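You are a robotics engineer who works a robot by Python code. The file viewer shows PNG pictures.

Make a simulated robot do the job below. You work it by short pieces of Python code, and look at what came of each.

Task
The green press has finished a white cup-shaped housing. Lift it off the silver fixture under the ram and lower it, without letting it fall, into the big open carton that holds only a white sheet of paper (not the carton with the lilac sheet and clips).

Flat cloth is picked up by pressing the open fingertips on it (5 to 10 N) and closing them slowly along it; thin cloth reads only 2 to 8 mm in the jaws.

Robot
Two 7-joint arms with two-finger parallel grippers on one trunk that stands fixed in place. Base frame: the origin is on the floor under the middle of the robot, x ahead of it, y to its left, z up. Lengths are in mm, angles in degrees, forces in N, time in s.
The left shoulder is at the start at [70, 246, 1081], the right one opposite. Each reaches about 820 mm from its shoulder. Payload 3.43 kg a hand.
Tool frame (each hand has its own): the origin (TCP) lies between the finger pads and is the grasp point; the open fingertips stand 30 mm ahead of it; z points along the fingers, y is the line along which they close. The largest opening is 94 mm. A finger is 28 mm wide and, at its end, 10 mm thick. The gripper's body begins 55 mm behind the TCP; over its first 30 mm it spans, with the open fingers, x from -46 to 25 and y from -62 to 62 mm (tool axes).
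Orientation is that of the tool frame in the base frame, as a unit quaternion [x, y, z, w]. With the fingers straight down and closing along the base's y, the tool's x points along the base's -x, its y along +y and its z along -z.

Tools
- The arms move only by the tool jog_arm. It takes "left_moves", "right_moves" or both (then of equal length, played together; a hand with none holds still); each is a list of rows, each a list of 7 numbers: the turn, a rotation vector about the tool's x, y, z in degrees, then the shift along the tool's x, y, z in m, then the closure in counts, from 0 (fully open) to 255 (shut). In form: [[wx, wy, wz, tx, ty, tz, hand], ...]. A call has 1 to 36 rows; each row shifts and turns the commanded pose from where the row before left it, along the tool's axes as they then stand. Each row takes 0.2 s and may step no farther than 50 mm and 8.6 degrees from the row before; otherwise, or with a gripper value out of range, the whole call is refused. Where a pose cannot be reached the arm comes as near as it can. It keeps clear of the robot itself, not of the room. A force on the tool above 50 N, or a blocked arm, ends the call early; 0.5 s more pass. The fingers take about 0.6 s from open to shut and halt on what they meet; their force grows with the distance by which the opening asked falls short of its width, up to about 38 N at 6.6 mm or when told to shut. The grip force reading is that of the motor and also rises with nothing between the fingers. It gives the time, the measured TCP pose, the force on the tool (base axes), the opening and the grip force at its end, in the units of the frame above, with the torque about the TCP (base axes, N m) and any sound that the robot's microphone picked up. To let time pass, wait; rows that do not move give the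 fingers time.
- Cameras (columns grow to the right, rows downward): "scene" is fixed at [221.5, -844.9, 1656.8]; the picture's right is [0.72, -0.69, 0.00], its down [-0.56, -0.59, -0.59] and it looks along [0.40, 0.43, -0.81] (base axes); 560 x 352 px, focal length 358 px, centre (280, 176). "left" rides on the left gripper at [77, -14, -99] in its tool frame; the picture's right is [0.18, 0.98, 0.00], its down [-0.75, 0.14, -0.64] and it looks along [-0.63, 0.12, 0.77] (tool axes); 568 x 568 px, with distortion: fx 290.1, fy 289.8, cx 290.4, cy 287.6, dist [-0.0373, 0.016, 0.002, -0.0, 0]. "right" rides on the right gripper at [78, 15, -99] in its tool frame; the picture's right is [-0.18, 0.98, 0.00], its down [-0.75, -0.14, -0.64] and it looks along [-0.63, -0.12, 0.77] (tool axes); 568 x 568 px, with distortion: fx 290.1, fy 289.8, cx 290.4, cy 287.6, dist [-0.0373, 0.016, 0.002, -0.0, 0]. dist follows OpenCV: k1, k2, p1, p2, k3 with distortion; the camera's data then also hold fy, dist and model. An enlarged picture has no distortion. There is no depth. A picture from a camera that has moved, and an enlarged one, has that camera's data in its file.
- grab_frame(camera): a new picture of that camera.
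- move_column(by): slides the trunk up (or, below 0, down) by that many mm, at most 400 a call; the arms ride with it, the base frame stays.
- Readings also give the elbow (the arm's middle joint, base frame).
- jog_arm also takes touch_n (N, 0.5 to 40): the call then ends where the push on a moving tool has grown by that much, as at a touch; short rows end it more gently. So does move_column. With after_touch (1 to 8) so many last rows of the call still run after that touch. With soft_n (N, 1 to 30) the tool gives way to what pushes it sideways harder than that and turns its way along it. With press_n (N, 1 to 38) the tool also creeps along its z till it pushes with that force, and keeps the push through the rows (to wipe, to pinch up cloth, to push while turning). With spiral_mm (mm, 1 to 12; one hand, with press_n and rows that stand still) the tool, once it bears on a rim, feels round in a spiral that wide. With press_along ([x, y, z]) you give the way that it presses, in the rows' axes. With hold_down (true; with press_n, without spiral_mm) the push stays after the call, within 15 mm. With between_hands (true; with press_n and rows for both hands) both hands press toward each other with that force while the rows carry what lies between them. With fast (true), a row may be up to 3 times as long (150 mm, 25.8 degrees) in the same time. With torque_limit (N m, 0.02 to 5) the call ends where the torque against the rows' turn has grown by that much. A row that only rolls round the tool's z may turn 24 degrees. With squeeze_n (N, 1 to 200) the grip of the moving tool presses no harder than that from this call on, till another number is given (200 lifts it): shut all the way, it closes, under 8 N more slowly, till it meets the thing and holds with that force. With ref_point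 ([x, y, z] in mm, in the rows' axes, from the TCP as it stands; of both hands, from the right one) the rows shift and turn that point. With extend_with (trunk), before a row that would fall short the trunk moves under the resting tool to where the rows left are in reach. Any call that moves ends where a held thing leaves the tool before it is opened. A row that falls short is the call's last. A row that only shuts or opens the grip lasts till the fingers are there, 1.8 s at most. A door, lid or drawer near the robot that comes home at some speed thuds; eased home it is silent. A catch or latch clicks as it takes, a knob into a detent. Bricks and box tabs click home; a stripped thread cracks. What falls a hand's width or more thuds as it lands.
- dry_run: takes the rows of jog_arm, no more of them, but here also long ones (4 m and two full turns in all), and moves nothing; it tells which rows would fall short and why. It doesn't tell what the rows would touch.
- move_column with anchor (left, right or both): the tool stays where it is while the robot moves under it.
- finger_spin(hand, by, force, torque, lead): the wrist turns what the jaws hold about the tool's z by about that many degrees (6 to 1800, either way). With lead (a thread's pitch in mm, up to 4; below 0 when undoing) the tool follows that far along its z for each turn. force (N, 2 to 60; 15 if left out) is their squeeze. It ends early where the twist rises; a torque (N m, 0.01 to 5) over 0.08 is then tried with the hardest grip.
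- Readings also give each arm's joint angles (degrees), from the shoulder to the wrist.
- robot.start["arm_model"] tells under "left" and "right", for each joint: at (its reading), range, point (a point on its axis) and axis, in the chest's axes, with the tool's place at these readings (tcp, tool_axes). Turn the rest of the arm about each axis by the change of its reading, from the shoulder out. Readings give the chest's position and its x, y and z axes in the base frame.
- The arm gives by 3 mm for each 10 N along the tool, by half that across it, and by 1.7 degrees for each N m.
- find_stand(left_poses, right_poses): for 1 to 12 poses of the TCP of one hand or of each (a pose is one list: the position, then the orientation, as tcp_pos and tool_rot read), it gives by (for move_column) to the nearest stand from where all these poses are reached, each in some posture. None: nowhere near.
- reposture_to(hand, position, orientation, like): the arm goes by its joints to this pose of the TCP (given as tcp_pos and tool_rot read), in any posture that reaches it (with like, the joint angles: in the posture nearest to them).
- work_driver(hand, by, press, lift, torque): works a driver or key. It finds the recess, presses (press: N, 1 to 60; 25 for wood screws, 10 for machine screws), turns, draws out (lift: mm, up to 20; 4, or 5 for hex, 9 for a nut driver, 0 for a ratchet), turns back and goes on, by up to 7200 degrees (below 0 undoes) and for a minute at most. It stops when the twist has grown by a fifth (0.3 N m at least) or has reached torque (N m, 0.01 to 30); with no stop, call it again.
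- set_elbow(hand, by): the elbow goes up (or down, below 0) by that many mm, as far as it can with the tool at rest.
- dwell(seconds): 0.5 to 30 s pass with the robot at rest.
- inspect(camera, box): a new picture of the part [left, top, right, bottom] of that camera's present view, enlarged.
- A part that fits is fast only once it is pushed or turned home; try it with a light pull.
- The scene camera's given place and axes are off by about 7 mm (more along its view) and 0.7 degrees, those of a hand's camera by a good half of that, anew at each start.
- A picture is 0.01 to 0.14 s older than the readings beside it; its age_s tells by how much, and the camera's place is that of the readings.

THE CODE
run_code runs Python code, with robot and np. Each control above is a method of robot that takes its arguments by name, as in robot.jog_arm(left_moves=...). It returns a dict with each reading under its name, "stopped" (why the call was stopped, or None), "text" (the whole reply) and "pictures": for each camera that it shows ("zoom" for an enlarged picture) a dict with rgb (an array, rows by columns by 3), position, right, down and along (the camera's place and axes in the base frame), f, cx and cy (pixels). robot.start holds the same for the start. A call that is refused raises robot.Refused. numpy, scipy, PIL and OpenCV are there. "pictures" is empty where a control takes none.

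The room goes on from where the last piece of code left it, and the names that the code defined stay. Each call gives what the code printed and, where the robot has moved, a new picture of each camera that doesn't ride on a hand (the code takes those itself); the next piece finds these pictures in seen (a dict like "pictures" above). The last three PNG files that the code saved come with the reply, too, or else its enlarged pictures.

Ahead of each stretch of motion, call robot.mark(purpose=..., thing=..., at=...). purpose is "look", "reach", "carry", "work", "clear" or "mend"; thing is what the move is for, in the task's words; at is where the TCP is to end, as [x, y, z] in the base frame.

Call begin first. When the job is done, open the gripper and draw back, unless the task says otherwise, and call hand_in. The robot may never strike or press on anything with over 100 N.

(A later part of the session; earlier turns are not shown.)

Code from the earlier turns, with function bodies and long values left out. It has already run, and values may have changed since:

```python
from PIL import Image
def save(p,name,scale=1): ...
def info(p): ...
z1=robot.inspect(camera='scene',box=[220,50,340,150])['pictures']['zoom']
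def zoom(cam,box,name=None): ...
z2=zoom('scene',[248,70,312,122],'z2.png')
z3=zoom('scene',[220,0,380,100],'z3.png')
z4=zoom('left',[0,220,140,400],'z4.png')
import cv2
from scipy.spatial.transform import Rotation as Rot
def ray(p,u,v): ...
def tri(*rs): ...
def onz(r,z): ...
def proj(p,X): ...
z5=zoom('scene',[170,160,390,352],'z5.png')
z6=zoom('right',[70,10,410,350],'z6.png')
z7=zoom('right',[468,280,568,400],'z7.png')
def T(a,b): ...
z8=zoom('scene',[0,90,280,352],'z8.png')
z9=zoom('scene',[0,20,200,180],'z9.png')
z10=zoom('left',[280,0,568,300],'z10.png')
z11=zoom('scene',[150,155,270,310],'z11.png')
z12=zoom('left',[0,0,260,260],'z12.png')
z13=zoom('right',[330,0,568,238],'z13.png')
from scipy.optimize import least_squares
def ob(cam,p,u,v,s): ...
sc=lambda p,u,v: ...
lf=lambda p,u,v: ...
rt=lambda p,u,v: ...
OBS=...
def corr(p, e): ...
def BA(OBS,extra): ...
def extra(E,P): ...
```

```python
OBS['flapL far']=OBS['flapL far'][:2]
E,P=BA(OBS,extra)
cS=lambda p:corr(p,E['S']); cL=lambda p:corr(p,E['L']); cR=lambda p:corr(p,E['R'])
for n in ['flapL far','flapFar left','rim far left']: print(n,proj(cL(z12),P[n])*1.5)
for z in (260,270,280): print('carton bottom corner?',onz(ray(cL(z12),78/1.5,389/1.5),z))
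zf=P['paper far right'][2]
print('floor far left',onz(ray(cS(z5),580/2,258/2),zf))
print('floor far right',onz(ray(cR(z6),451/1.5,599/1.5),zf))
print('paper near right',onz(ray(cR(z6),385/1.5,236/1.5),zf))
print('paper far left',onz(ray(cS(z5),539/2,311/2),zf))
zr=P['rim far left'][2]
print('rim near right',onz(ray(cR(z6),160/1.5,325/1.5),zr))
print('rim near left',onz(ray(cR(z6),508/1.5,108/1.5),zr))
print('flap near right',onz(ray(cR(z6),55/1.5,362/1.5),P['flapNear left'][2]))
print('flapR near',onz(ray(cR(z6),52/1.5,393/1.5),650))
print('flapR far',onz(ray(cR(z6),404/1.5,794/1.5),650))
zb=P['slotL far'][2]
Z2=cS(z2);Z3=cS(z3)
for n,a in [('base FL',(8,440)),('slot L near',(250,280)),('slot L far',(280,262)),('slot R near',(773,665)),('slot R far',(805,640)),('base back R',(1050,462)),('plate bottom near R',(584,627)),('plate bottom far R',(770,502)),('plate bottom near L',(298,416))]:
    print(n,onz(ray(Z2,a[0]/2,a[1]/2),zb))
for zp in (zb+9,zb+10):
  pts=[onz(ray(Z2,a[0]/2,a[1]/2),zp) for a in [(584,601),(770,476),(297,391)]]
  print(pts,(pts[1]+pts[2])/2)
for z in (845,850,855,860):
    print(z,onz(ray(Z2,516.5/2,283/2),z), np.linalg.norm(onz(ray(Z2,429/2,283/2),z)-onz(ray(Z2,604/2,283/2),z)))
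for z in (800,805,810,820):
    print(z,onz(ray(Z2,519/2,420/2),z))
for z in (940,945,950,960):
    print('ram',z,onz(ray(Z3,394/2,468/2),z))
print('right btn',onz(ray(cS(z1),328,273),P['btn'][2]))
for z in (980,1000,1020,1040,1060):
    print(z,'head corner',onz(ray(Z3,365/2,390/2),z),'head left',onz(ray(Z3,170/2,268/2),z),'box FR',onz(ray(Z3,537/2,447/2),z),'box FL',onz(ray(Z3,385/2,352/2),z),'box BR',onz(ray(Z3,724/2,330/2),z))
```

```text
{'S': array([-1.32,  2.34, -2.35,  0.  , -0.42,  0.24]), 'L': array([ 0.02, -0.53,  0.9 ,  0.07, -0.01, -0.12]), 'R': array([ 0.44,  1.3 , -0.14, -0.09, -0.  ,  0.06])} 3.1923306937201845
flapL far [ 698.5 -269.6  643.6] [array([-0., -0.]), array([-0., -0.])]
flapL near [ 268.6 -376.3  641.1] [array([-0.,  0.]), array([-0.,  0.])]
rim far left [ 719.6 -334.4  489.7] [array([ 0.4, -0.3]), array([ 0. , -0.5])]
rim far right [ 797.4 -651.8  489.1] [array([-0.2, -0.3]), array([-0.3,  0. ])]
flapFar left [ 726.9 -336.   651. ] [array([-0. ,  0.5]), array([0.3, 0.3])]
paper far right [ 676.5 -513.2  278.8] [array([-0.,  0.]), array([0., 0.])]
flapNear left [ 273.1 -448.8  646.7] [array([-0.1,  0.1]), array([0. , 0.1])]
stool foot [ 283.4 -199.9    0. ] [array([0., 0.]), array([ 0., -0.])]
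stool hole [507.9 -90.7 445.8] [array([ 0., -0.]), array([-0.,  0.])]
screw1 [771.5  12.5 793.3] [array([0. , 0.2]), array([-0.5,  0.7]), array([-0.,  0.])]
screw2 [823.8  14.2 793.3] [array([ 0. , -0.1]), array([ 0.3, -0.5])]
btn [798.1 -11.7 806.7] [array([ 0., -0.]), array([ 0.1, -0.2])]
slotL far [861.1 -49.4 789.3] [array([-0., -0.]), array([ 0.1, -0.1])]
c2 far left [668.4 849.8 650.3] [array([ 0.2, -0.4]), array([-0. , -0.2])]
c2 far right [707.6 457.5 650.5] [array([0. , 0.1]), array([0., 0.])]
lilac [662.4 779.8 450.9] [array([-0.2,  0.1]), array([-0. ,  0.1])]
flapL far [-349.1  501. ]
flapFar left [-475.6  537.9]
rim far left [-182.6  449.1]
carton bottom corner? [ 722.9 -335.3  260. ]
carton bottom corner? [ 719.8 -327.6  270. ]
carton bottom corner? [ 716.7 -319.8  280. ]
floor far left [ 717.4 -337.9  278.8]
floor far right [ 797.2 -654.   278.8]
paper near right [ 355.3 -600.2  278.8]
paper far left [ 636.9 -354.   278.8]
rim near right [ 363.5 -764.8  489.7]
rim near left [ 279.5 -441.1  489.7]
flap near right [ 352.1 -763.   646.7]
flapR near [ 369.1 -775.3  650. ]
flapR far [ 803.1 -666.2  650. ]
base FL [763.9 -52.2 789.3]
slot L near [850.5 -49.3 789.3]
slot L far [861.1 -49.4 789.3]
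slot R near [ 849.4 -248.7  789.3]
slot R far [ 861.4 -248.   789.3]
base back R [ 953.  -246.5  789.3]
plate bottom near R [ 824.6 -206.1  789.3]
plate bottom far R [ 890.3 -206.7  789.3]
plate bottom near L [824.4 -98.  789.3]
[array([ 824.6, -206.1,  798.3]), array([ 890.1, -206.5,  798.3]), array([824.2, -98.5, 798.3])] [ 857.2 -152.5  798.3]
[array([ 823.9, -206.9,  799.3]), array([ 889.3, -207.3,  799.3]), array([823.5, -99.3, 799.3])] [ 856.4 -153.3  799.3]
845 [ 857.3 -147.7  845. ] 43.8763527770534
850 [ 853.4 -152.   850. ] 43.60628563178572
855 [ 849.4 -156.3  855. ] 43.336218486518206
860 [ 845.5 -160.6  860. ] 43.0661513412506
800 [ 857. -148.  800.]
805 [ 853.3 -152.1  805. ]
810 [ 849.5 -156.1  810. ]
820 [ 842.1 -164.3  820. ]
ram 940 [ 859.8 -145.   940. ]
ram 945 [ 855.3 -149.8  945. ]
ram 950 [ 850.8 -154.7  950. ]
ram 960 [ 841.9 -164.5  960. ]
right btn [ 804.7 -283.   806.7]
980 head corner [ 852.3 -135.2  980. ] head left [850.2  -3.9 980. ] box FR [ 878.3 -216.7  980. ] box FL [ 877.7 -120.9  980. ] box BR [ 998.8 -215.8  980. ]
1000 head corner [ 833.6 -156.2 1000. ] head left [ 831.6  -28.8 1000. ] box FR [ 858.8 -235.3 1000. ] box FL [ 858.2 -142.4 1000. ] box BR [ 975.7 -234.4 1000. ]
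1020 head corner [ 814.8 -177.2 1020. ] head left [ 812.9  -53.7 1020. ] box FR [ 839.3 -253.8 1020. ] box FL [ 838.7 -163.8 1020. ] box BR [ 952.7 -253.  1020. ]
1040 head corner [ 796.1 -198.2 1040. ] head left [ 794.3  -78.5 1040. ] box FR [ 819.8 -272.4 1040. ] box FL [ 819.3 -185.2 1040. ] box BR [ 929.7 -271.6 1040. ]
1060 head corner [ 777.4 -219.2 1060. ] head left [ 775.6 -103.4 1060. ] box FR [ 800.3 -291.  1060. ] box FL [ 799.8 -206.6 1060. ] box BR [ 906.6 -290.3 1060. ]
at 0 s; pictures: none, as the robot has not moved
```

```python
AM=robot.start['arm_model']
def fk(q,h,side='right',full=False):
    m=AM[side]; R=np.eye(3); t=np.array([-0.8,0.2,h]); pts=[];axs=[];Ts=[]
    for i in range(7):
        a=np.array(m['axis'][i]);a=a/np.linalg.norm(a);p=np.array(m['point'][i])
        pts.append(R@p+t);axs.append(R@a)
        th=np.radians(q[i]-m['at'][i]); K=np.array([[0,-a[2],a[1]],[a[2],0,-a[0]],[-a[1],a[0],0]])
        Ri=np.eye(3)+np.sin(th)*K+(1-np.cos(th))*K@K
        t=t+R@(p-Ri@p);R=R@Ri;Ts.append((R,t))
    tcp=R@np.array(m['tcp'])+t; Rt=R@np.array(m['tool_axes']).T
    if full: return tcp,Rt,np.array(pts),np.array(axs),Ts
    return tcp,Rt
q0=np.array(robot.start['right_joint angles'])
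tcp,Rt,pts,axs,Ts=fk(q0,1081.4,full=True)
print(tcp,pts)
print([np.linalg.norm(pts[i+1]-pts[i]) for i in range(6)],np.linalg.norm(pts[3]-pts[1]),np.linalg.norm(pts[5]-pts[3]))
for q4 in (2,10,15,20,25,30,40):
    q=q0.copy();q[3]=q4;_,_,p_,_,_=fk(q,1081.4,full=True);print(q4,np.linalg.norm(p_[5]-p_[1]))
def spheres(q,h,side='right'):
    tcp,Rt,p,a,Ts=fk(q,h,side,True)
    S=[];N=[]
    def add(c,r,n): S.append(np.r_[c,r]);N.append(n)
    ua=(p[2]-p[1]);ua/=np.linalg.norm(ua)
    for s in (0,50,100,150,200,240): add(p[1]+ua*s,65,'upper')
    for s in (-35,0,35): add(p[3]+a[3]*s,60,'elbow')
    fa=p[5]-p[4];L=np.linalg.norm(fa);fa/=L
    for s in (-50,-20): add(p[4]+fa*s,60,'fore0')
    for s in np.linspace(10,L-30,7): add(p[4]+fa*s,48,'fore')
    add(p[5],58,'wrist')
    for s in (-160,-130): add(tcp+Rt@[0,0,s],45,'flange')
    for y in (-35,0,35):
        for z in (-75,-100): add(tcp+Rt@[-10,y,z],40,'body')
    add(tcp+Rt@[82,15,-108],36,'cam')
    for y in (-52,52):
        for z in (-35,-10,18): add(tcp+Rt@[0,y,z],16,'finger')
    return np.array(S),N
Sp,N=spheres(q0,1081.4)
im=np.array(Image.open('z8.png')).copy()
Z8=cS(z8)
for s in Sp:
    uv=proj(Z8,s[:3])*2; d=(s[:3]-Z8['position'])@Z8['along']
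    cv2.circle(im,(int(uv[0]),int(uv[1])),int(2*Z8['f']*s[3]/d),(255,255,0),1)
Image.fromarray(im).save('ov.png')
z14=zoom('scene',[120,90,240,230],'z14.png')
```

```text
[ 357.6 -424.7 1058.3] [[  69.1 -176.8 1081.5]
 [  69.1 -246.  1081.5]
 [  66.2 -332.8 1078.6]
 [  85.1 -536.6 1086.8]
 [ 179.6 -519.2 1142.5]
 [ 357.5 -424.9 1248.3]
 [ 357.5 -424.9 1193.3]]
[np.float64(69.19999999999999), np.float64(86.8968353854155), np.float64(204.83869263398446), np.float64(111.049673569984), np.float64(227.4425861618707), np.float64(54.99999999999991)] 291.08838963533844 335.7654841739118
2 624.9696957667785
10 626.8342219685077
15 626.4566033087976
20 624.8925646844209
25 622.145129125289
30 618.2196080942575
40 606.8669439079689
at 0 s; pictures: ov.png, z14.png
```

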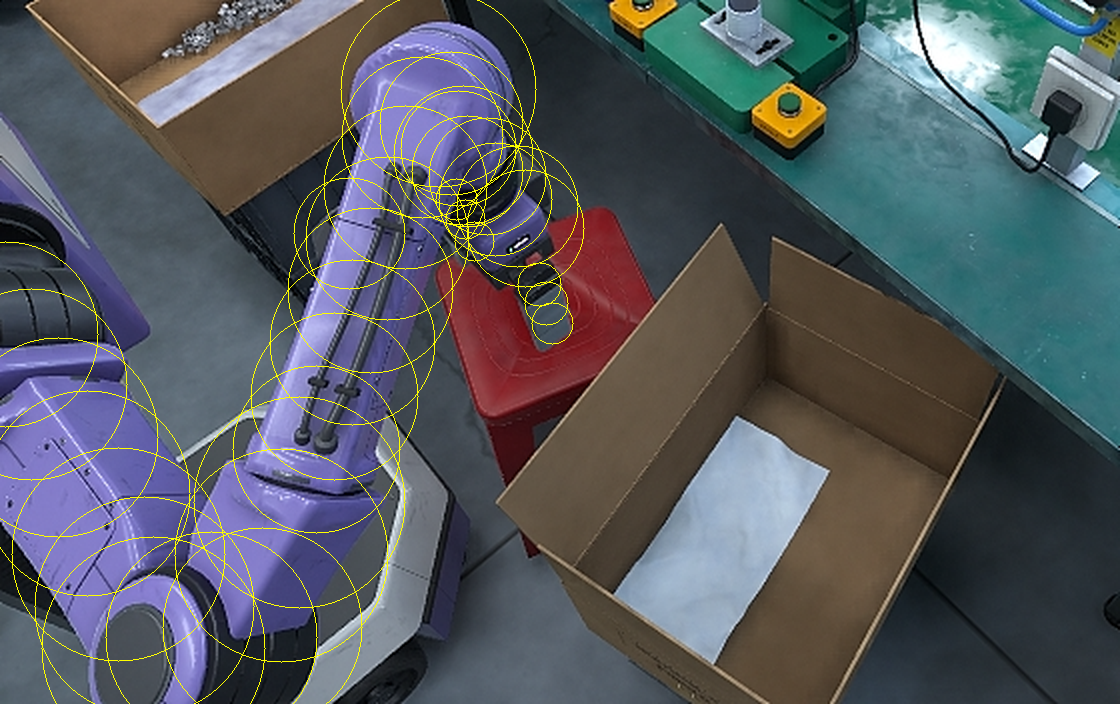

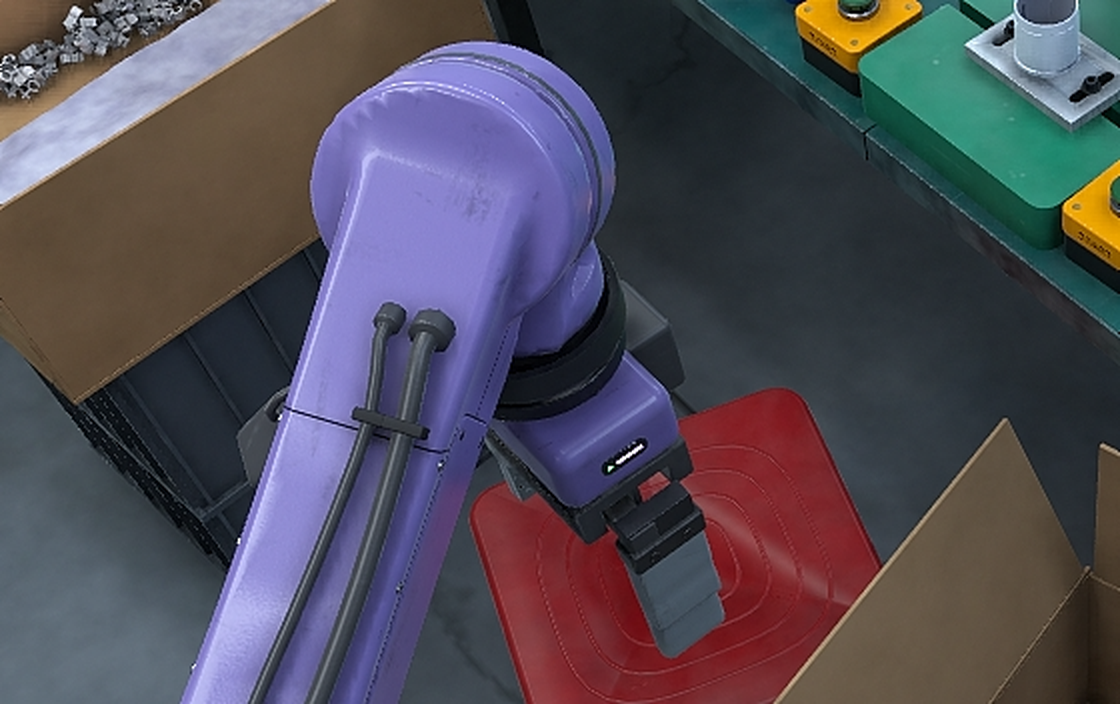

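```python
from scipy.optimize import minimize
ZF=275.
rim={'FL':np.array([719.6,-334.4,489.]),'FR':np.array([797.4,-652,489.]),'NR':np.array([361,-763,489.]),'NL':np.array([281,-443,489.])}
def fl(p): return np.array([p[0],p[1],ZF])
quads=[[rim['NL'],rim['FL'],np.array([698.5,-269.6,644]),np.array([268.6,-376.3,643])],
 [rim['FL'],rim['FR'],np.array([803,-650,651]),np.array([727,-336,651])],
 [rim['FR'],rim['NR'],np.array([369,-775,650]),np.array([803,-666,650])],
 [rim['NR'],rim['NL'],np.array([273,-449,649]),np.array([352,-763,649])]]
for a,b in [('NL','FL'),('FL','FR'),('FR','NR'),('NR','NL')]: quads.append([fl(rim[a]),fl(rim[b]),rim[b],rim[a]])
def rectd(Pn,Q):
    o=Q[0];u=Q[1]-Q[0];Lu=np.linalg.norm(u);u=u/Lu;v=(Q[3]+Q[2]-Q[0]-Q[1])/2;v=v-u*(v@u);Lv=np.linalg.norm(v);v=v/Lv
    d=Pn-o;a=np.clip(d@u,0,Lu);b=np.clip(d@v,0,Lv)
    return np.linalg.norm(d-np.outer(a,u)-np.outer(b,v),axis=1)
def clear_carton(Sp): return np.array([rectd(Sp[:,:3],Q)-Sp[:,3] for Q in quads])
def Rtool(yaw,tilt,roll=0):
    y,t=np.radians([yaw,tilt])
    z=np.array([np.cos(y)*np.cos(t),np.sin(y)*np.cos(t),-np.sin(t)])
    x=np.array([np.cos(y)*np.sin(t),np.sin(y)*np.sin(t),np.cos(t)])
    return np.array([x,np.cross(z,x),z]).T@Rot.from_euler('z',roll,degrees=True).as_matrix()
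rng=np.array(AM['right']['range'])
def best_place(tilt,seed,zt=ZF+30):
    up=Rtool(0,tilt)[2]
    def ce(x):
        t,R=fk(x[:7],x[7]*5); return np.r_[(t[2]-zt)/10,(R[2]-up)[1:]*20] if tilt<60 else np.r_[(t[2]-zt)/10,(R[2]-up)[:2]*20]
    def ci(x):
        Sp,N=spheres(x[:7],x[7]*5); t,R=fk(x[:7],x[7]*5)
        u=rim['FL']-rim['NL'];u/=np.linalg.norm(u);v=rim['NR']-rim['NL'];v/=np.linalg.norm(v)
        ins=[]
        for pp in (t,Sp[N.index('wrist'),:3]):
            d=pp-rim['NL'];ins+=[d@u-30,420-d@u,d@v-30,300-d@v]
        return np.r_[clear_carton(Sp).min(0)-x[8],ins,(R[2]@up-0.5)*50]/10
    r=minimize(lambda x:-x[8],seed,method='SLSQP',bounds=[(a+6,b-6) for a,b in rng]+[(86,250),(-100,100)],constraints=[{'type':'eq','fun':ce},{'type':'ineq','fun':ci}],options={'maxiter':120})
    return r
def ik(pos,R,h,qs,elbow=None,w=0.02):
    def res(q):
        t,Rr,p,a,_=fk(q,h,full=True)
        r=np.r_[t-pos,np.degrees(Rot.from_matrix(Rr@R.T).as_rotvec())*3,(q-qs)*w]
        if elbow is not None: r=np.r_[r,(p[3]-elbow)*0.05]
        return r
    s=least_squares(res,np.clip(qs,rng[:,0]+1.1,rng[:,1]-1.1),bounds=(rng[:,0]+1,rng[:,1]-1))
    return s.x,np.linalg.norm(s.fun[:6])
import time;t0=time.time()
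rs=np.random.RandomState(0)
sols=[]
for k in range(14):
    q,e=ik(np.array([620,-540,305.]),Rtool(0,28),680,rs.uniform(rng[:,0],rng[:,1]),elbow=np.array([290,-440,700]),w=0.001)
    if e<3 and not any(np.abs(q-s).max()<10 for s in sols): sols.append(q);print(q,e,fk(q,680,full=True)[2][3])
for q in sols[:4]:
    r=best_place(28,np.r_[q,680/5,0]);x=r.x;t,R,p,a,_=fk(x[:7],x[7]*5,full=True)
    print(r.success,x[:7],'h',x[7]*5,'clear',x[8],'tcp',t,'yaw',np.degrees(np.arctan2(R[1,2],R[0,2])),'elbow',p[3],'wrist',p[5],time.time()-t0)
```

```text
[ 94.8  41.2   2.6  64.  132.8 -44.3  36.2] 0.1161926001833209 [ 289.7 -435.6  669. ]
[  94.8   41.2    2.6   64.   -70.3   44.4 -166.8] 0.1161596210587479 [ 289.7 -435.6  669. ]
[  65.6   -0.6  -71.    63.8 -163.   -73.3   93. ] 0.8907953917811884 [ 329.1 -271.2  551.7]
[  20.1   15.6 -146.    63.6 -115.9  -52.   134.3] 1.021625465742994 [ 186.8 -339.8  430.9]
True [ 97.   34.1 -10.   82.3 145.7 -67.6  34.8] h 710.7037851244114 clear 7.292231525595843 tcp [ 541.3 -471.4  305. ] yaw 10.29893400708302 elbow [ 307.6 -412.8  710.7] wrist [ 376.2 -501.3  394.2] 1.0864624977111816
True [  94.1   36.1  -20.1   72.5  -48.2   59.1 -166. ] h 693.1907080031749 clear -16.445198252494862 tcp [ 519.  -640.4  305. ] yaw -18.47404922734869 elbow [ 298.3 -425.1  681.7] wrist [ 359.9 -587.2  394.2] 1.347395420074463
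True [  43.1   -6.1 -100.1   86.6 -144.3  -74.5  126.4] h 624.3874899094042 clear -32.37978448665135 tcp [ 532.7 -612.5  305. ] yaw -16.80811238946589 elbow [ 271.9 -244.2  415.7] wrist [ 372.1 -564.   394.2] 1.6601598262786865
True [  18.3   11.  -132.3   67.3 -119.9  -53.7  130.8] h 696.7991653043377 clear -34.213557529080916 tcp [ 567.4 -591.3  305. ] yaw -7.914488536692093 elbow [ 176.2 -322.8  437.3] wrist [ 401.3 -568.2  394.2] 2.2347214221954346
at 0 s; pictures: none, as the robot has not moved
```

```python
tcp,Rt,pts,axs,Ts=fk(q0,1081.4,full=True)
def raydist(r,p0,a):
    o,d=r;n=np.cross(d,a);n/=np.linalg.norm(n)
    s=np.linalg.lstsq(np.array([d,-a]).T,p0-o,rcond=None)[0]
    return round(s[1]),round(float((o-p0)@n),1)
for uv in [(356,135),(338,215),(300,320),(262,425),(246,460),(458,190),(440,250),(408,340),(380,440),(376,475),(225,462),(385,500),(188,560),(312,620),(350,95),(512,90),(440,22)]:
    print(uv,raydist(ray(Z8,uv[0]/2,uv[1]/2),pts[4],axs[4]))
seed=np.r_[sols[0],680/5,0]
for tilt in (22,26,30,33,40,45,55):
    r=best_place(tilt,seed);x=r.x;t,R,p,a,_=fk(x[:7],x[7]*5,full=True)
    Sp,N=spheres(x[:7],x[7]*5);D=clear_carton(Sp)
    print(tilt,x[:7],'h',round(x[7]*5),'clear',round(x[8],1),'tcp',t,'yaw',round(np.degrees(np.arctan2(R[1,2],R[0,2]))),'elbow',p[3],'wrist',p[5])
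    print('   ',[(N[i],i,int(D[:,i].argmin()),round(D[:,i].min())) for i in range(len(N)) if D[:,i].min()<x[8]+6])
```

```text
(356, 135) (187, -34.2)
(338, 215) (140, -29.4)
(300, 320) (78, -30.4)
(262, 425) (17, -31.3)
(246, 460) (-3, -33.2)
(458, 190) (174, 28.5)
(440, 250) (137, 29.5)
(408, 340) (82, 28.2)
(380, 440) (23, 30.8)
(376, 475) (4, 34.8)
(225, 462) (-6, -42.8)
(385, 500) (-9, 43.8)
(188, 560) (-60, -44.2)
(312, 620) (-81, 26.4)
(350, 95) (207, -44.0)
(512, 90) (242, 40.1)
(440, 22) (266, -11.0)
22 [ 96.7  34.5 -11.2  86.3 158.  -77.9  34.7] h 700 clear -3.9 tcp [ 525.8 -483.3  305. ] yaw 4 elbow [ 306.4 -414.6  698.8] wrist [ 350.2 -496.5  376.2]
    [('elbow', 6, 3, -4), ('elbow', 8, 0, -4), ('fore0', 9, 3, 0), ('fore0', 10, 3, -1), ('fore', 13, 0, 1), ('fore', 14, 0, -4), ('fore', 15, 4, 2), ('wrist', 18, 7, -4)]
26 [ 97.   34.3 -10.6  83.8 147.9 -71.8  35. ] h 707 clear 3.9 tcp [ 534.3 -469.8  305. ] yaw 11 elbow [ 306.9 -413.9  707.1] wrist [ 366.3 -500.8  388.3]
    [('elbow', 6, 3, 4), ('elbow', 8, 0, 4), ('fore0', 9, 3, 4), ('fore0', 10, 3, 4), ('fore', 13, 0, 9), ('fore', 14, 0, 4), ('fore', 15, 4, 7), ('body', 21, 4, 8), ('body', 22, 4, 6)]
30 [ 97.   34.   -9.4  81.  143.1 -63.8  35. ] h 714 clear 10.5 tcp [ 547.2 -471.6  305. ] yaw 11 elbow [ 308.4 -411.8  714.1] wrist [ 385.5 -501.7  400. ]
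    [('elbow', 6, 3, 11), ('elbow', 8, 0, 11), ('fore0', 9, 3, 11), ('fore0', 10, 3, 11), ('fore', 13, 0, 15), ('fore', 14, 0, 11), ('fore', 15, 4, 11), ('body', 21, 4, 13), ('body', 22, 4, 12)]
33 [ 97.1  33.7  -8.9  78.9 140.6 -57.8  35.5] h 718 clear 14.7 tcp [ 555.6 -479.4  305. ] yaw 9 elbow [ 309.1 -410.6  718.4] wrist [ 398.2 -504.1  408.5]
    [('elbow', 6, 3, 15), ('elbow', 8, 0, 15), ('fore0', 9, 3, 15), ('fore0', 10, 3, 15), ('fore', 13, 0, 20), ('fore', 14, 0, 16), ('fore', 15, 0, 15), ('body', 21, 4, 21), ('body', 22, 4, 19)]
40 [ 97.1  32.8  -8.4  75.2 134.1 -45.9  38.5] h 728 clear 23.6 tcp [ 565.5 -492.   305. ] yaw 6 elbow [ 311.9 -406.6  728.3] wrist [ 420.7 -507.5  427.1]
    [('elbow', 6, 3, 25), ('elbow', 8, 0, 24), ('fore0', 9, 3, 26), ('fore0', 10, 3, 24), ('fore', 13, 0, 29), ('fore', 14, 0, 26), ('fore', 15, 0, 24), ('fore', 16, 4, 29)]
45 [ 96.9  32.9  -6.7  72.2 131.2 -34.8  40.1] h 733 clear 29.1 tcp [ 573.  -508.2  305. ] yaw 0 elbow [ 312.1 -406.2  733.4] wrist [ 438.6 -507.6  439.3]
    [('elbow', 6, 3, 29), ('elbow', 8, 0, 30), ('fore0', 9, 3, 32), ('fore0', 10, 0, 29), ('fore', 13, 0, 35), ('fore', 14, 0, 33), ('fore', 15, 0, 30), ('fore', 16, 0, 33)]
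55 [ 97.   33.5  -3.9  68.3 125.5 -13.4  46.3] h 743 clear 36.9 tcp [ 566.4 -538.6  305. ] yaw -16 elbow [ 311.3 -407.5  743.5] wrist [ 461.9 -507.7  460.6]
    [('elbow', 6, 3, 37), ('elbow', 8, 0, 41), ('fore0', 9, 3, 41), ('fore0', 10, 3, 37), ('fore', 15, 0, 42), ('fore', 16, 0, 41)]
at 0 s; pictures: none, as the robot has not moved
```

```python
CUP=np.array([855.,-150.,834.]); YAW=7.; TILT=31.
Rg=Rtool(YAW,TILT)
G=CUP-10*Rg[:,2]
hd=np.array([np.cos(np.radians(YAW)),np.sin(np.radians(YAW)),0])
PRE=G-100*hd+[0,0,25]
print('grasp',G,'pre',PRE,'wrist',G-190*Rg[:,2])
H=940.
qg,e=ik(G,Rg,H,np.array([100,5,30,30,80,30,0.]),w=0.005);print(qg,e)
qp,e=ik(PRE,Rg,H,np.array([120,25,45,75,60,60,30.]),w=0.005);print(qp,e,fk(qp,H,full=True)[2][3])
def rows_from(p0,R0_,poses,grip):
    rows=[];p=np.array(p0,float);R=R0_
    for i,(p1,R1) in enumerate(poses):
        w=np.degrees(Rot.from_matrix(R.T@R1).as_rotvec());t=R.T@(p1-p)/1000
        g=grip[i] if hasattr(grip,'__len__') else grip
        rows.append([*map(float,w),*map(float,t),int(g)]);p=p1;R=R1
    return rows
def prof(n,ramp=0.25):
    s=(np.arange(n)+.5)/n; v=np.minimum(1,np.minimum(s,1-s)/ramp); return np.cumsum(v)/v.sum()
Rs=Rot.from_quat(robot.start['right_tool_rot']).as_matrix(); ps=np.array(robot.start['right_tcp_pos'])+[0,0,H-1081.4]
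rv=Rot.from_matrix(Rg@Rs.T).as_rotvec();print(np.degrees(rv),np.degrees(np.linalg.norm(rv)))
for name,r_ in (('short',rv),('long',rv*(1-2*np.pi/np.linalg.norm(rv)))):
    q=q0.copy();print(name)
    for i,s in enumerate(np.linspace(0,1,21)[1:]):
        q,e=ik(ps+(PRE-ps)*s,Rot.from_rotvec(r_*s).as_matrix()@Rs,H,q)
        if i%3==1: print('  ',q,round(e,1),fk(q,H,full=True)[2][3])
print('joint line')
for s in np.linspace(0,1,8):
    t,R=fk(q0+(qp-q0)*s,H);print(t,np.round(R[:,2],2))
print(robot.find_stand(right_poses=[[*map(float,G),*map(float,Rot.from_matrix(Rg).as_quat())]])['text'])
```

```text
grasp [ 846.5 -151.   839.2] pre [ 747.2 -163.2  864.2] wrist [ 684.8 -170.9  937. ]
[98.8  4.6 51.8 27.5 99.3 28.6 17.2] 0.00019878337112547802
[112.5  31.   59.8  78.8  48.3  40.9  56.2] 0.0008633531891582973 [ 316.4 -373.1 1026.2]
[  85.6    5.4 -151.2] 173.8520302353542
short
   [131.3  87.   74.3 110.6  56.  139.4 170.1] 0.0 [ 107.1 -533.7  962.8]
   [ 65.8  65.9 146.   95.4  27.8 163.  171. ] 31.6 [ 200.8 -503.6  907.8]
   [ 70.4  49.9 146.   73.   21.  163.  171. ] 87.9 [ 265.2 -456.7  896.3]
   [ 98.9  18.7 146.    3.   -1.4 163.  171. ] 126.0 [ 341.6 -323.1 1007.7]
   [ 95.6  18.6 146.    3.    8.4 163.  171. ] 179.4 [ 345.1 -322.8  991.8]
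   [ 90.7  18.9 146.    3.   21.8 163.  171. ] 259.6 [ 348.1 -324.3  968. ]
   [ 82.3  18.7 146.    3.   43.2 163.  171. ] 345.6 [ 349.5 -323.3  927.3]
long
   [131.4  82.9  74.2 116.7  35.4 150.2 134.4] 0.0 [ 122.5 -529.9  976.3]
   [126.5  69.6  73.1 115.2  34.5 137.9 126.7] 0.0 [ 176.7 -507.6 1009. ]
   [122.7  58.8  71.4 112.9  30.8 125.5 116.6] 0.0 [ 220.6 -479.2 1026.3]
   [118.9  51.   70.  109.5  26.9 110.8 105.3] 0.0 [ 252.5 -453.4 1029.9]
   [114.6  45.6  69.4 104.1  24.7  92.5  92.5] 0.0 [ 275.7 -433.6 1023.1]
   [109.8  40.9  69.9  94.8  27.6  70.5  76.3] 0.0 [ 295.5 -414.7 1010.9]
   [105.3  33.8  70.9  78.8  42.9  46.7  49.4] 0.0 [ 318.9 -383.7  998.2]
joint line
[ 357.6 -424.7  916.9] [ 0.  0. -1.]
[ 419.7 -438.4  915.1] [ 0.1 -0.2 -1. ]
[ 487.2 -436.5  914.3] [ 0.2 -0.3 -0.9]
[ 556.2 -416.7  912. ] [ 0.4 -0.4 -0.8]
[ 621.7 -378.1  906.5] [ 0.6 -0.4 -0.8]
[ 678.8 -321.3  896.7] [ 0.7 -0.3 -0.7]
[ 722.1 -248.5  882.4] [ 0.8 -0.1 -0.6]
[ 747.2 -163.2  864.2] [ 0.8  0.1 -0.5]
by: None
at 0 s; pictures: scene
```

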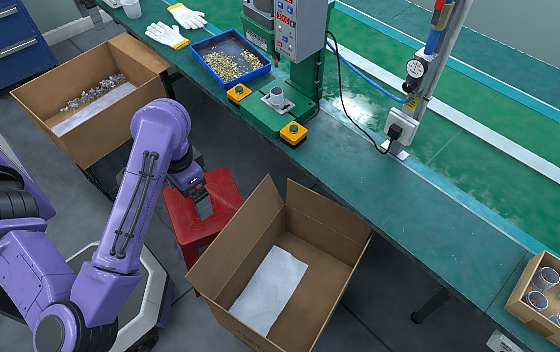

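```python
def pose(p,R): return [*map(float,p),*map(float,Rot.from_matrix(R).as_quat())]
for tilt in (0,10,15,20,24,27,29,31):
    R=Rtool(YAW,tilt);g=CUP-10*R[:,2];w=g-190*R[:,2]
    print(tilt,round(np.hypot(w[0]-69.1,w[1]+246),1),robot.find_stand(right_poses=[pose(g,R)])['text'])
rl=rv*(1-2*np.pi/np.linalg.norm(rv))
poses=[(ps+(PRE-ps)*s,Rot.from_rotvec(rl*s).as_matrix()@Rs) for s in prof(26,0.12)]
poses+=[(PRE+(G-PRE)*s,Rg) for s in (0.4,0.7,0.8,0.85,0.9,0.94,0.97,1.0,1.03,1.06)]
print(robot.dry_run(right_moves=rows_from(ps,Rs,poses,0))['text'])
```

```text
0 591.7 by: -200.0
10 594.8 by: -200.0
15 598.6 by: None
20 603.8 by: None
24 609.0 by: None
27 613.5 by: None
29 616.8 by: None
31 620.3 by: None
every row is in reach
at 0 s; pictures: scene
```

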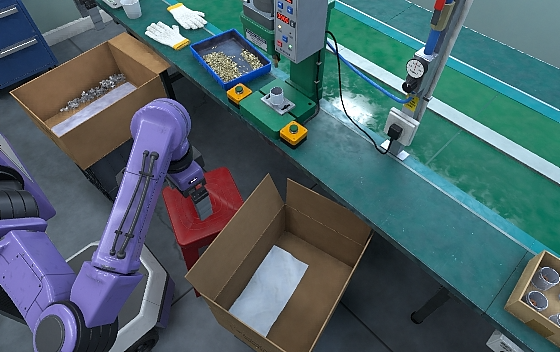

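```python
def cur(r): return np.array(r['right_tcp_pos'],float),Rot.from_quat(r['right_tool_rot']).as_matrix()
robot.mark(purpose='reach',thing='white cup-shaped housing',at=[float(v) for v in G])
r=robot.move_column(by=H-1081.4,anchor='left');print(r['text'])
p,R=cur(r)
rv=Rot.from_matrix(Rg@R.T).as_rotvec()
if rv@rl<0: rv=rv*(1-2*np.pi/np.linalg.norm(rv))
poses=[(p+(PRE-p)*s,Rot.from_rotvec(rv*s).as_matrix()@R) for s in prof(26,0.12)]
rows=rows_from(p,R,poses,0)
d=robot.dry_run(right_moves=rows)['text'];print(d)
if r['stopped'] is None and 'every row' in d:
    r=robot.jog_arm(right_moves=rows);print(r['text'])
    R1=robot.grab_frame(camera='right')['pictures']['right'];save(R1,'r1.png',1.5)
    z15=zoom('scene',[190,20,350,150],'z15.png')
```

```text
t: 2.7
left_tcp_pos: [528.7, 364.2, 1044.7]
left_tool_rot: [0.0, 1.0, 0.0, 0.001]
left_force: [-0.9, 0.7, 0.2]
left_wrist_torque: [-0.03, -0.03, 0.0]
left_finger_gap: 94.1
left_finger_force: 0.1
left_joint angles: [154.2, 32.5, 28.1, 65.4, 3.5, -124.4, 51.5]
left_elbow: [203.3, 388.9, 1153.8]
right_tcp_pos: [358.7, -424.6, 917.6]
right_tool_rot: [0.0, 1.0, 0.001, 0.0]
right_force: [-0.7, -0.8, -0.6]
right_wrist_torque: [0.01, 0.01, -0.01]
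right_finger_gap: 94.0
right_finger_force: 0.0
right_joint angles: [135.1, 92.5, 75.4, 116.9, 30.1, 162.8, 134.8]
right_elbow: [89.6, -535.2, 944.1]
trunk travel left (down, up): [-520.0, 320.0]
chest position: [0.1, -0.3, 939.2]
chest axes: [[1.0, 0.0, -0.0001], [0.0, 1.0, 0.0], [0.0001, 0.0, 1.0]]
every row is in reach
t: 8.2
left_tcp_pos: [528.4, 363.5, 1045.1]
left_tool_rot: [0.0, 1.0, 0.0, 0.0]
left_force: [0.1, 0.6, -0.2]
left_wrist_torque: [-0.02, -0.01, -0.02]
left_finger_gap: 94.1
left_finger_force: 0.0
left_joint angles: [154.2, 32.5, 28.1, 65.5, 3.4, -124.2, 51.5]
left_elbow: [202.6, 389.7, 1154.3]
right_tcp_pos: [745.3, -163.8, 861.3]
right_tool_rot: [0.869, 0.056, 0.491, -0.029]
right_force: [0.4, 1.3, 0.0]
right_wrist_torque: [-0.02, 0.01, 0.01]
right_finger_gap: 94.0
right_finger_force: 0.1
right_joint angles: [106.7, 33.7, 68.7, 79.5, 43.4, 45.9, 50.8]
right_elbow: [320.5, -383.4, 1002.6]
right joints allow a turn about the tool's z of: [170.0, -360.0]
trunk travel left (down, up): [-520.0, 320.0]
chest position: [0.2, -0.1, 939.3]
chest axes: [[1.0, 0.0, -0.0002], [0.0, 1.0, -0.0002], [0.0002, 0.0002, 1.0]]
at 8 s; pictures: scene, r1.png, z15.png
```

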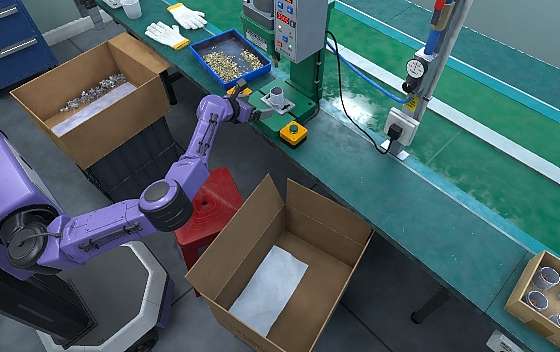

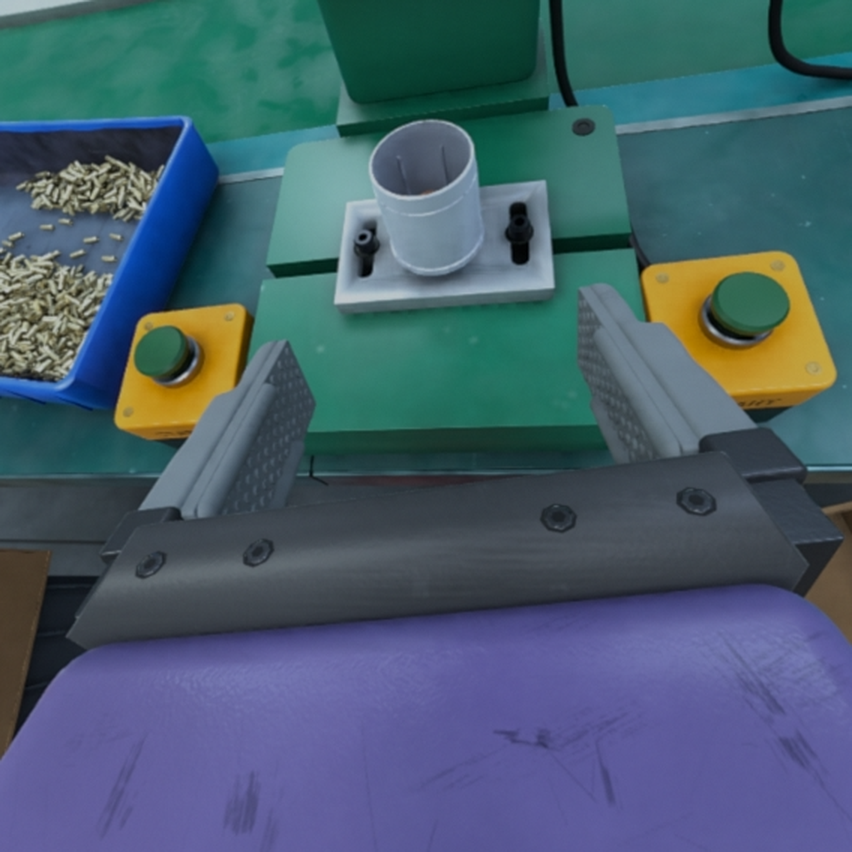

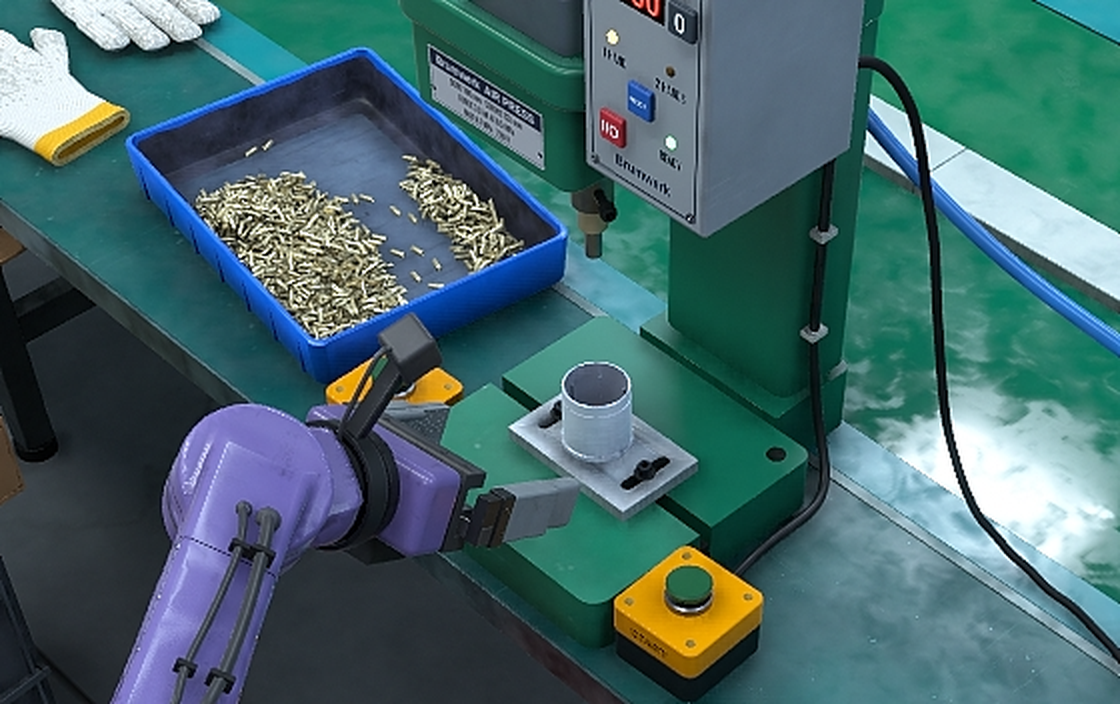

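```python
z16=zoom('right',[205,60,385,240],'z16.png')
z17=zoom('scene',[205,65,295,135],'z17.png')
z18=zoom('scene',[0,80,270,280],'z18.png')
qn=np.array(r['right_joint angles']);hn=r['chest position'][2]
print(fk(qn,hn)[0],r['right_tcp_pos'])
def overlay(z,name,q,h,out,off=0):
    Sp,N=spheres(q,h);im=np.array(Image.open(name)).copy();Z=cS(z)
    for s in Sp:
        uv=proj(Z,s[:3]+off)*2; d=(s[:3]-Z['position'])@Z['along']
        cv2.circle(im,(int(uv[0]),int(uv[1])),int(2*Z['f']*s[3]/d),(255,255,0),1)
    Image.fromarray(im).save(out)
overlay(z18,'z18.png',qn,hn,'z18.png')
print(proj(cS(z17),R1['position'])*2)
```

```text
[ 744.8 -163.2  861.6] [745.3, -163.8, 861.3]
[517.9 202.7]
at 8 s; pictures: z16.png, z17.png, z18.png
```

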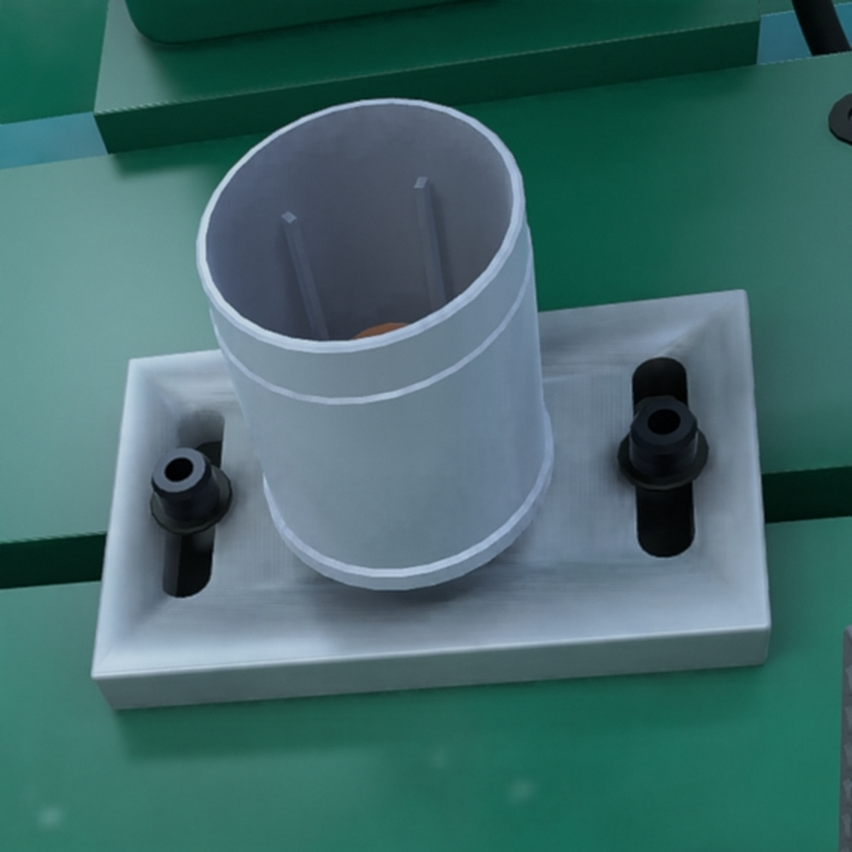

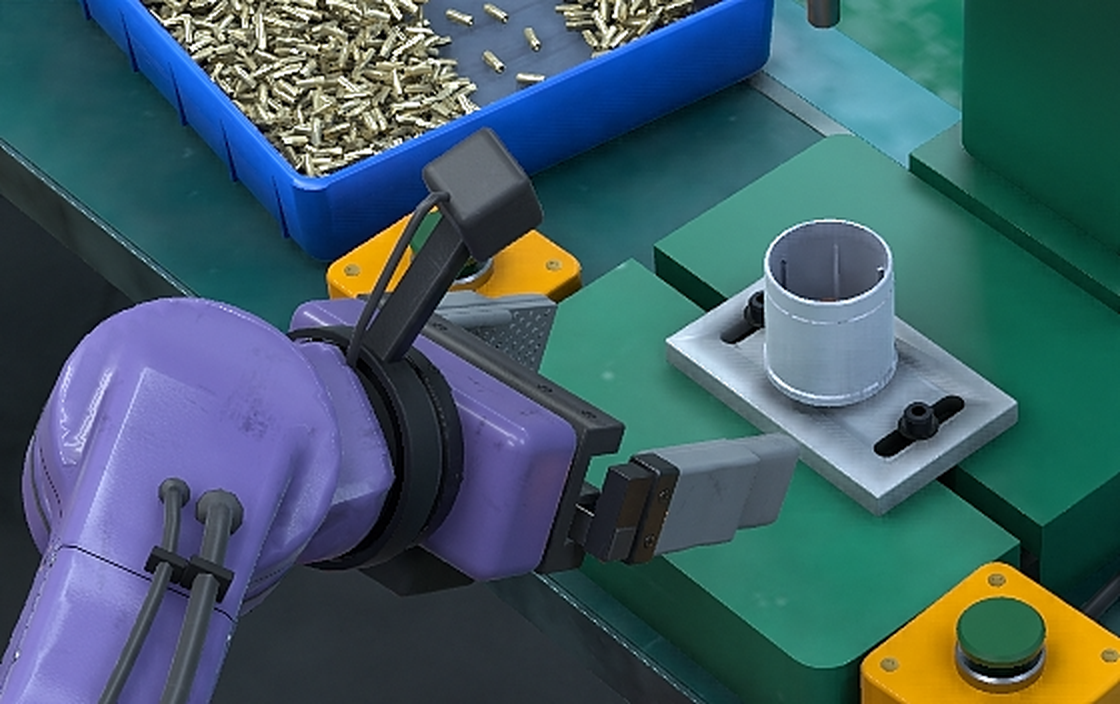

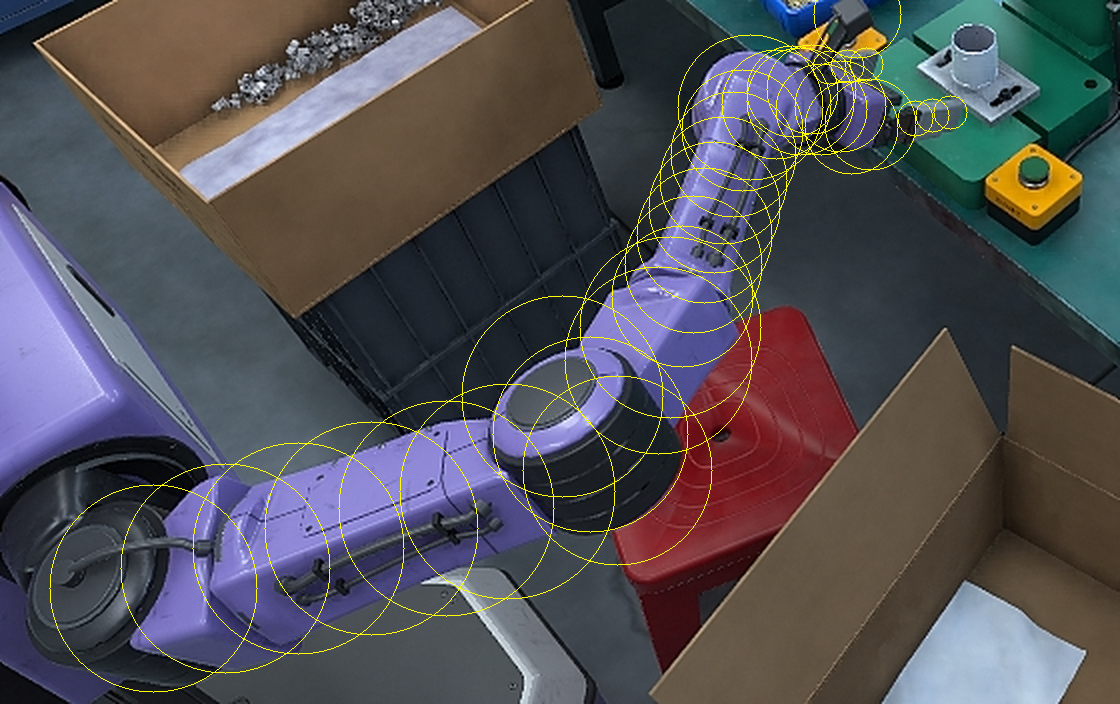

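```python
OBS2=dict(OBS)
OBS2.update({
'plate NR':[sc(z2,584,601),rt(z16,770,626)],
'plate FR':[sc(z2,770,476),rt(z16,746,290)],
'plate NL':[sc(z2,297,391),rt(z16,92,678)],
'bolt R':[sc(z2,637,486),rt(z16,664,421)],
'hole':[sc(z2,965,458),rt(R1,583,127)],
'btnR':[sc(z17,1001,627),rt(R1,752,300)],
'scrR1':[sc(z17,996,580),rt(R1,663,279)],
'scrR2':[sc(z15,689,643),rt(R1,813,368)],
})
OBS2['screw1']=OBS['screw1']+[rt(R1,128,412)]
OBS2['screw2']=OBS['screw2']+[rt(R1,148,326)]
def extra2(E,P): return extra(E,P)+[(P['plate NR'][2]-P['plate FR'][2])/.5,(P['plate NR'][2]-P['plate NL'][2])/.5,(P['scrR2'][2]-P['screw1'][2])/.5]
E,P=BA(OBS2,extra2)
Z16=cR(z16);Z2=cS(z2)
def fitc(obs,x0):
    def res(x): return [np.linalg.norm(onz(ray(p,u,v),x[2])[:2]-x[:2])-x[3] for p,u,v in obs]
    s=least_squares(res,x0);return s.x,np.abs(s.fun).max()
top=[(Z16,u/1.5,v/1.5) for u,v in [(197,257),(215,195),(262,141),(320,110),(385,98),(450,110),(503,146),(524,200),(505,258),(455,311),(390,343),(325,353),(260,340),(215,305)]]+[(Z2,u/2,v/2) for u,v in [(429,285),(604,283),(517,227),(517,342)]]
print('top',fitc(top,[855,-150,848,22]))
bot=[(Z16,u/1.5,v/1.5) for u,v in [(290,549),(330,578),(390,590),(450,579),(510,544)]]+[(Z2,u/2,v/2) for u,v in [(450,461),(485,476),(520,480),(560,473),(595,450)]]
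print('bottom',fitc(bot,[855,-150,805,22]))
Z3=cS(z3)
for z in (940,945,950): print('ram',z,onz(ray(Z3,394/2,468/2),z))
```

```text
{'S': array([ 1.06,  0.97, -5.48,  0.04, -0.29,  0.14]), 'L': array([-0.9 ,  1.22,  1.51, -0.13, -0.11, -0.22]), 'R': array([-0.03,  4.63,  0.66, -0.22, -0.1 ,  0.06])} 6.616131161802953
flapL far [ 703.4 -271.7  644.8] [array([0., 0.]), array([0., 0.])]
flapL near [ 272.6 -378.   639.7] [array([-0.,  0.]), array([-0.,  0.])]
rim far left [ 724.7 -336.9  490.7] [array([ 0.3, -0.2]), array([ 0. , -0.5])]
rim far right [ 803.  -655.1  490.2] [array([-0.2, -0.2]), array([-0.2,  0.1])]
flapFar left [ 731.9 -338.2  652.2] [array([-0. ,  0.5]), array([0.3, 0.3])]
paper far right [ 682.2 -516.5  278.9] [array([-0.1,  0.1]), array([0.1, 0.1])]
flapNear left [ 277.  -451.   645.7] [array([-0.1,  0.1]), array([0. , 0.1])]
stool foot [ 288.8 -203.    -0.2] [array([-0.1, -0.2]), array([-0.1, -0. ])]
stool hole [512.6 -93.  446.7] [array([-0.,  0.]), array([ 0., -0.])]
screw1 [775.7  10.5 795. ] [array([-0. ,  0.3]), array([-0.3,  1. ]), array([ 0., -0.]), array([-0.1,  0. ])]
screw2 [827.7  12.4 795.3] [array([ 0. , -0.2]), array([-0.2, -0.1]), array([-0. , -0.3])]
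btn [802.1 -13.6 808.7] [array([-0.,  0.]), array([-0.,  0.])]
slotL far [865.3 -51.4 791.6] [array([0., 0.]), array([-0. ,  0.1])]
c2 far left [672.1 848.2 651. ] [array([ 0.1, -0.4]), array([-0. , -0.2])]
c2 far right [711.8 456.3 651.2] [array([-0. ,  0.2]), array([0. , 0.1])]
lilac [666.9 778.2 451.3] [array([-0.1,  0.1]), array([-0. ,  0.1])]
plate NR [ 828.8 -208.2  800.6] [array([-0.1,  0.3]), array([-0., -0.])]
plate FR [ 895.3 -208.1  800.6] [array([ 0.4, -0.8]), array([0. , 0.1])]
plate NL [ 828.2 -100.2  800.5] [array([-0.6, -0. ]), array([ 0., -0.])]
bolt R [ 861.9 -193.3  808.5] [array([ 0.3, -0.7]), array([0., 0.])]
hole [ 942.7 -232.3  791.6] [array([-0.1,  0.5]), array([-0. , -0.1])]
btnR [ 809.8 -285.5  809.9] [array([ 0.2, -0.3]), array([0. , 0.1])]
scrR1 [ 834.  -259.   794.6] [array([-0.1,  0.1]), array([-0., -0.])]
scrR2 [ 785.  -311.5  795. ] [array([ 0.5, -0.4]), array([-0. ,  0.3])]
top (array([ 858.8, -152.8,  850.7,   21.6]), np.float64(0.44533925748084613))
bottom (array([ 858.8, -152.7,  806.2,   22.9]), np.float64(0.686445781521897))
ram 940 [ 866.1 -144.2  940. ]
ram 945 [ 861.7 -149.1  945. ]
ram 950 [ 857.2 -154.   950. ]
at 8 s; pictures: none, as the robot has not moved
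```

```python
p,R=cur(r)
for n,a,b in [('left tip top',(557,303),(289,342)),('right tip top',(783,433),(581,288))]:
    X,e=tri(ray(cS(z17),a[0]/2,a[1]/2),ray(cR(R1),b[0]/1.5,b[1]/1.5));print(n,R.T@(X-p),e)
for nm,cam in (('raw',R1),('corr',cR(R1))):
  for uv,y in [((289,342),-47),((315,402),-47),((581,288),47),((578,355),47)]:
    o,d=ray(cam,uv[0]/1.5,uv[1]/1.5);o=R.T@(o-p);d=R.T@d;print(nm,o+d*(y-o[1])/d[1])
CUP=np.array([858.,-152.5,835.])
for tilt,ahead in ((28,10),(30,10),(30,13),(31,13),(32,13),(33,13),(35,13)):
    R_=Rtool(6.8,tilt);g=CUP-ahead*R_[:,2];w=g-190*R_[:,2]
    rv=Rot.from_matrix(R_@R.T).as_rotvec()
    poses=[(p+(g-p)*s,Rot.from_rotvec(rv*s).as_matrix()@R) for s in prof(10)]
    print(tilt,ahead,g,w,round(np.linalg.norm(w-[70,-246,939.3]),1),robot.dry_run(right_moves=rows_from(p,R,poses,0))['text'])
z19=zoom('right',[110,170,470,370],'z19.png')
```

```text
left tip top [ 16.4 -45.8  27.8] [0.4, 0.4]
right tip top [14.8 49.3 32.1] [0.1, 0.1]
raw [ 18.3 -47.   34.9]
raw [ -7.  -47.   34.3]
raw [24.8 47.  22.4]
raw [ 1.7 47.  24.1]
corr [ 15.1 -47.   29.8]
corr [ -9.7 -47.   29.1]
corr [18.7 47.  23.7]
corr [-5.4 47.  25.6]
28 10 [ 849.2 -153.5  839.7] [ 682.7 -173.4  928.9] 617.0 every row is in reach
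30 10 [ 849.4 -153.5  840. ] [ 686. -173.  935.] 620.3 every row is in reach
30 13 [ 846.8 -153.8  841.5] [ 683.4 -173.3  936.5] 617.7 every row is in reach
31 13 [ 846.9 -153.8  841.7] [ 685.2 -173.1  939.6] 619.5 every row is in reach
32 13 [ 847.1 -153.8  841.9] [ 687.1 -172.9  942.6] 621.4 every row is in reach
33 13 [ 847.2 -153.8  842.1] [ 688.9 -172.7  945.6] 623.3 every row is in reach
35 13 [ 847.4 -153.8  842.5] [ 692.9 -172.2  951.4] 627.4 every row is in reach
at 8 s; pictures: scene, z19.png
```

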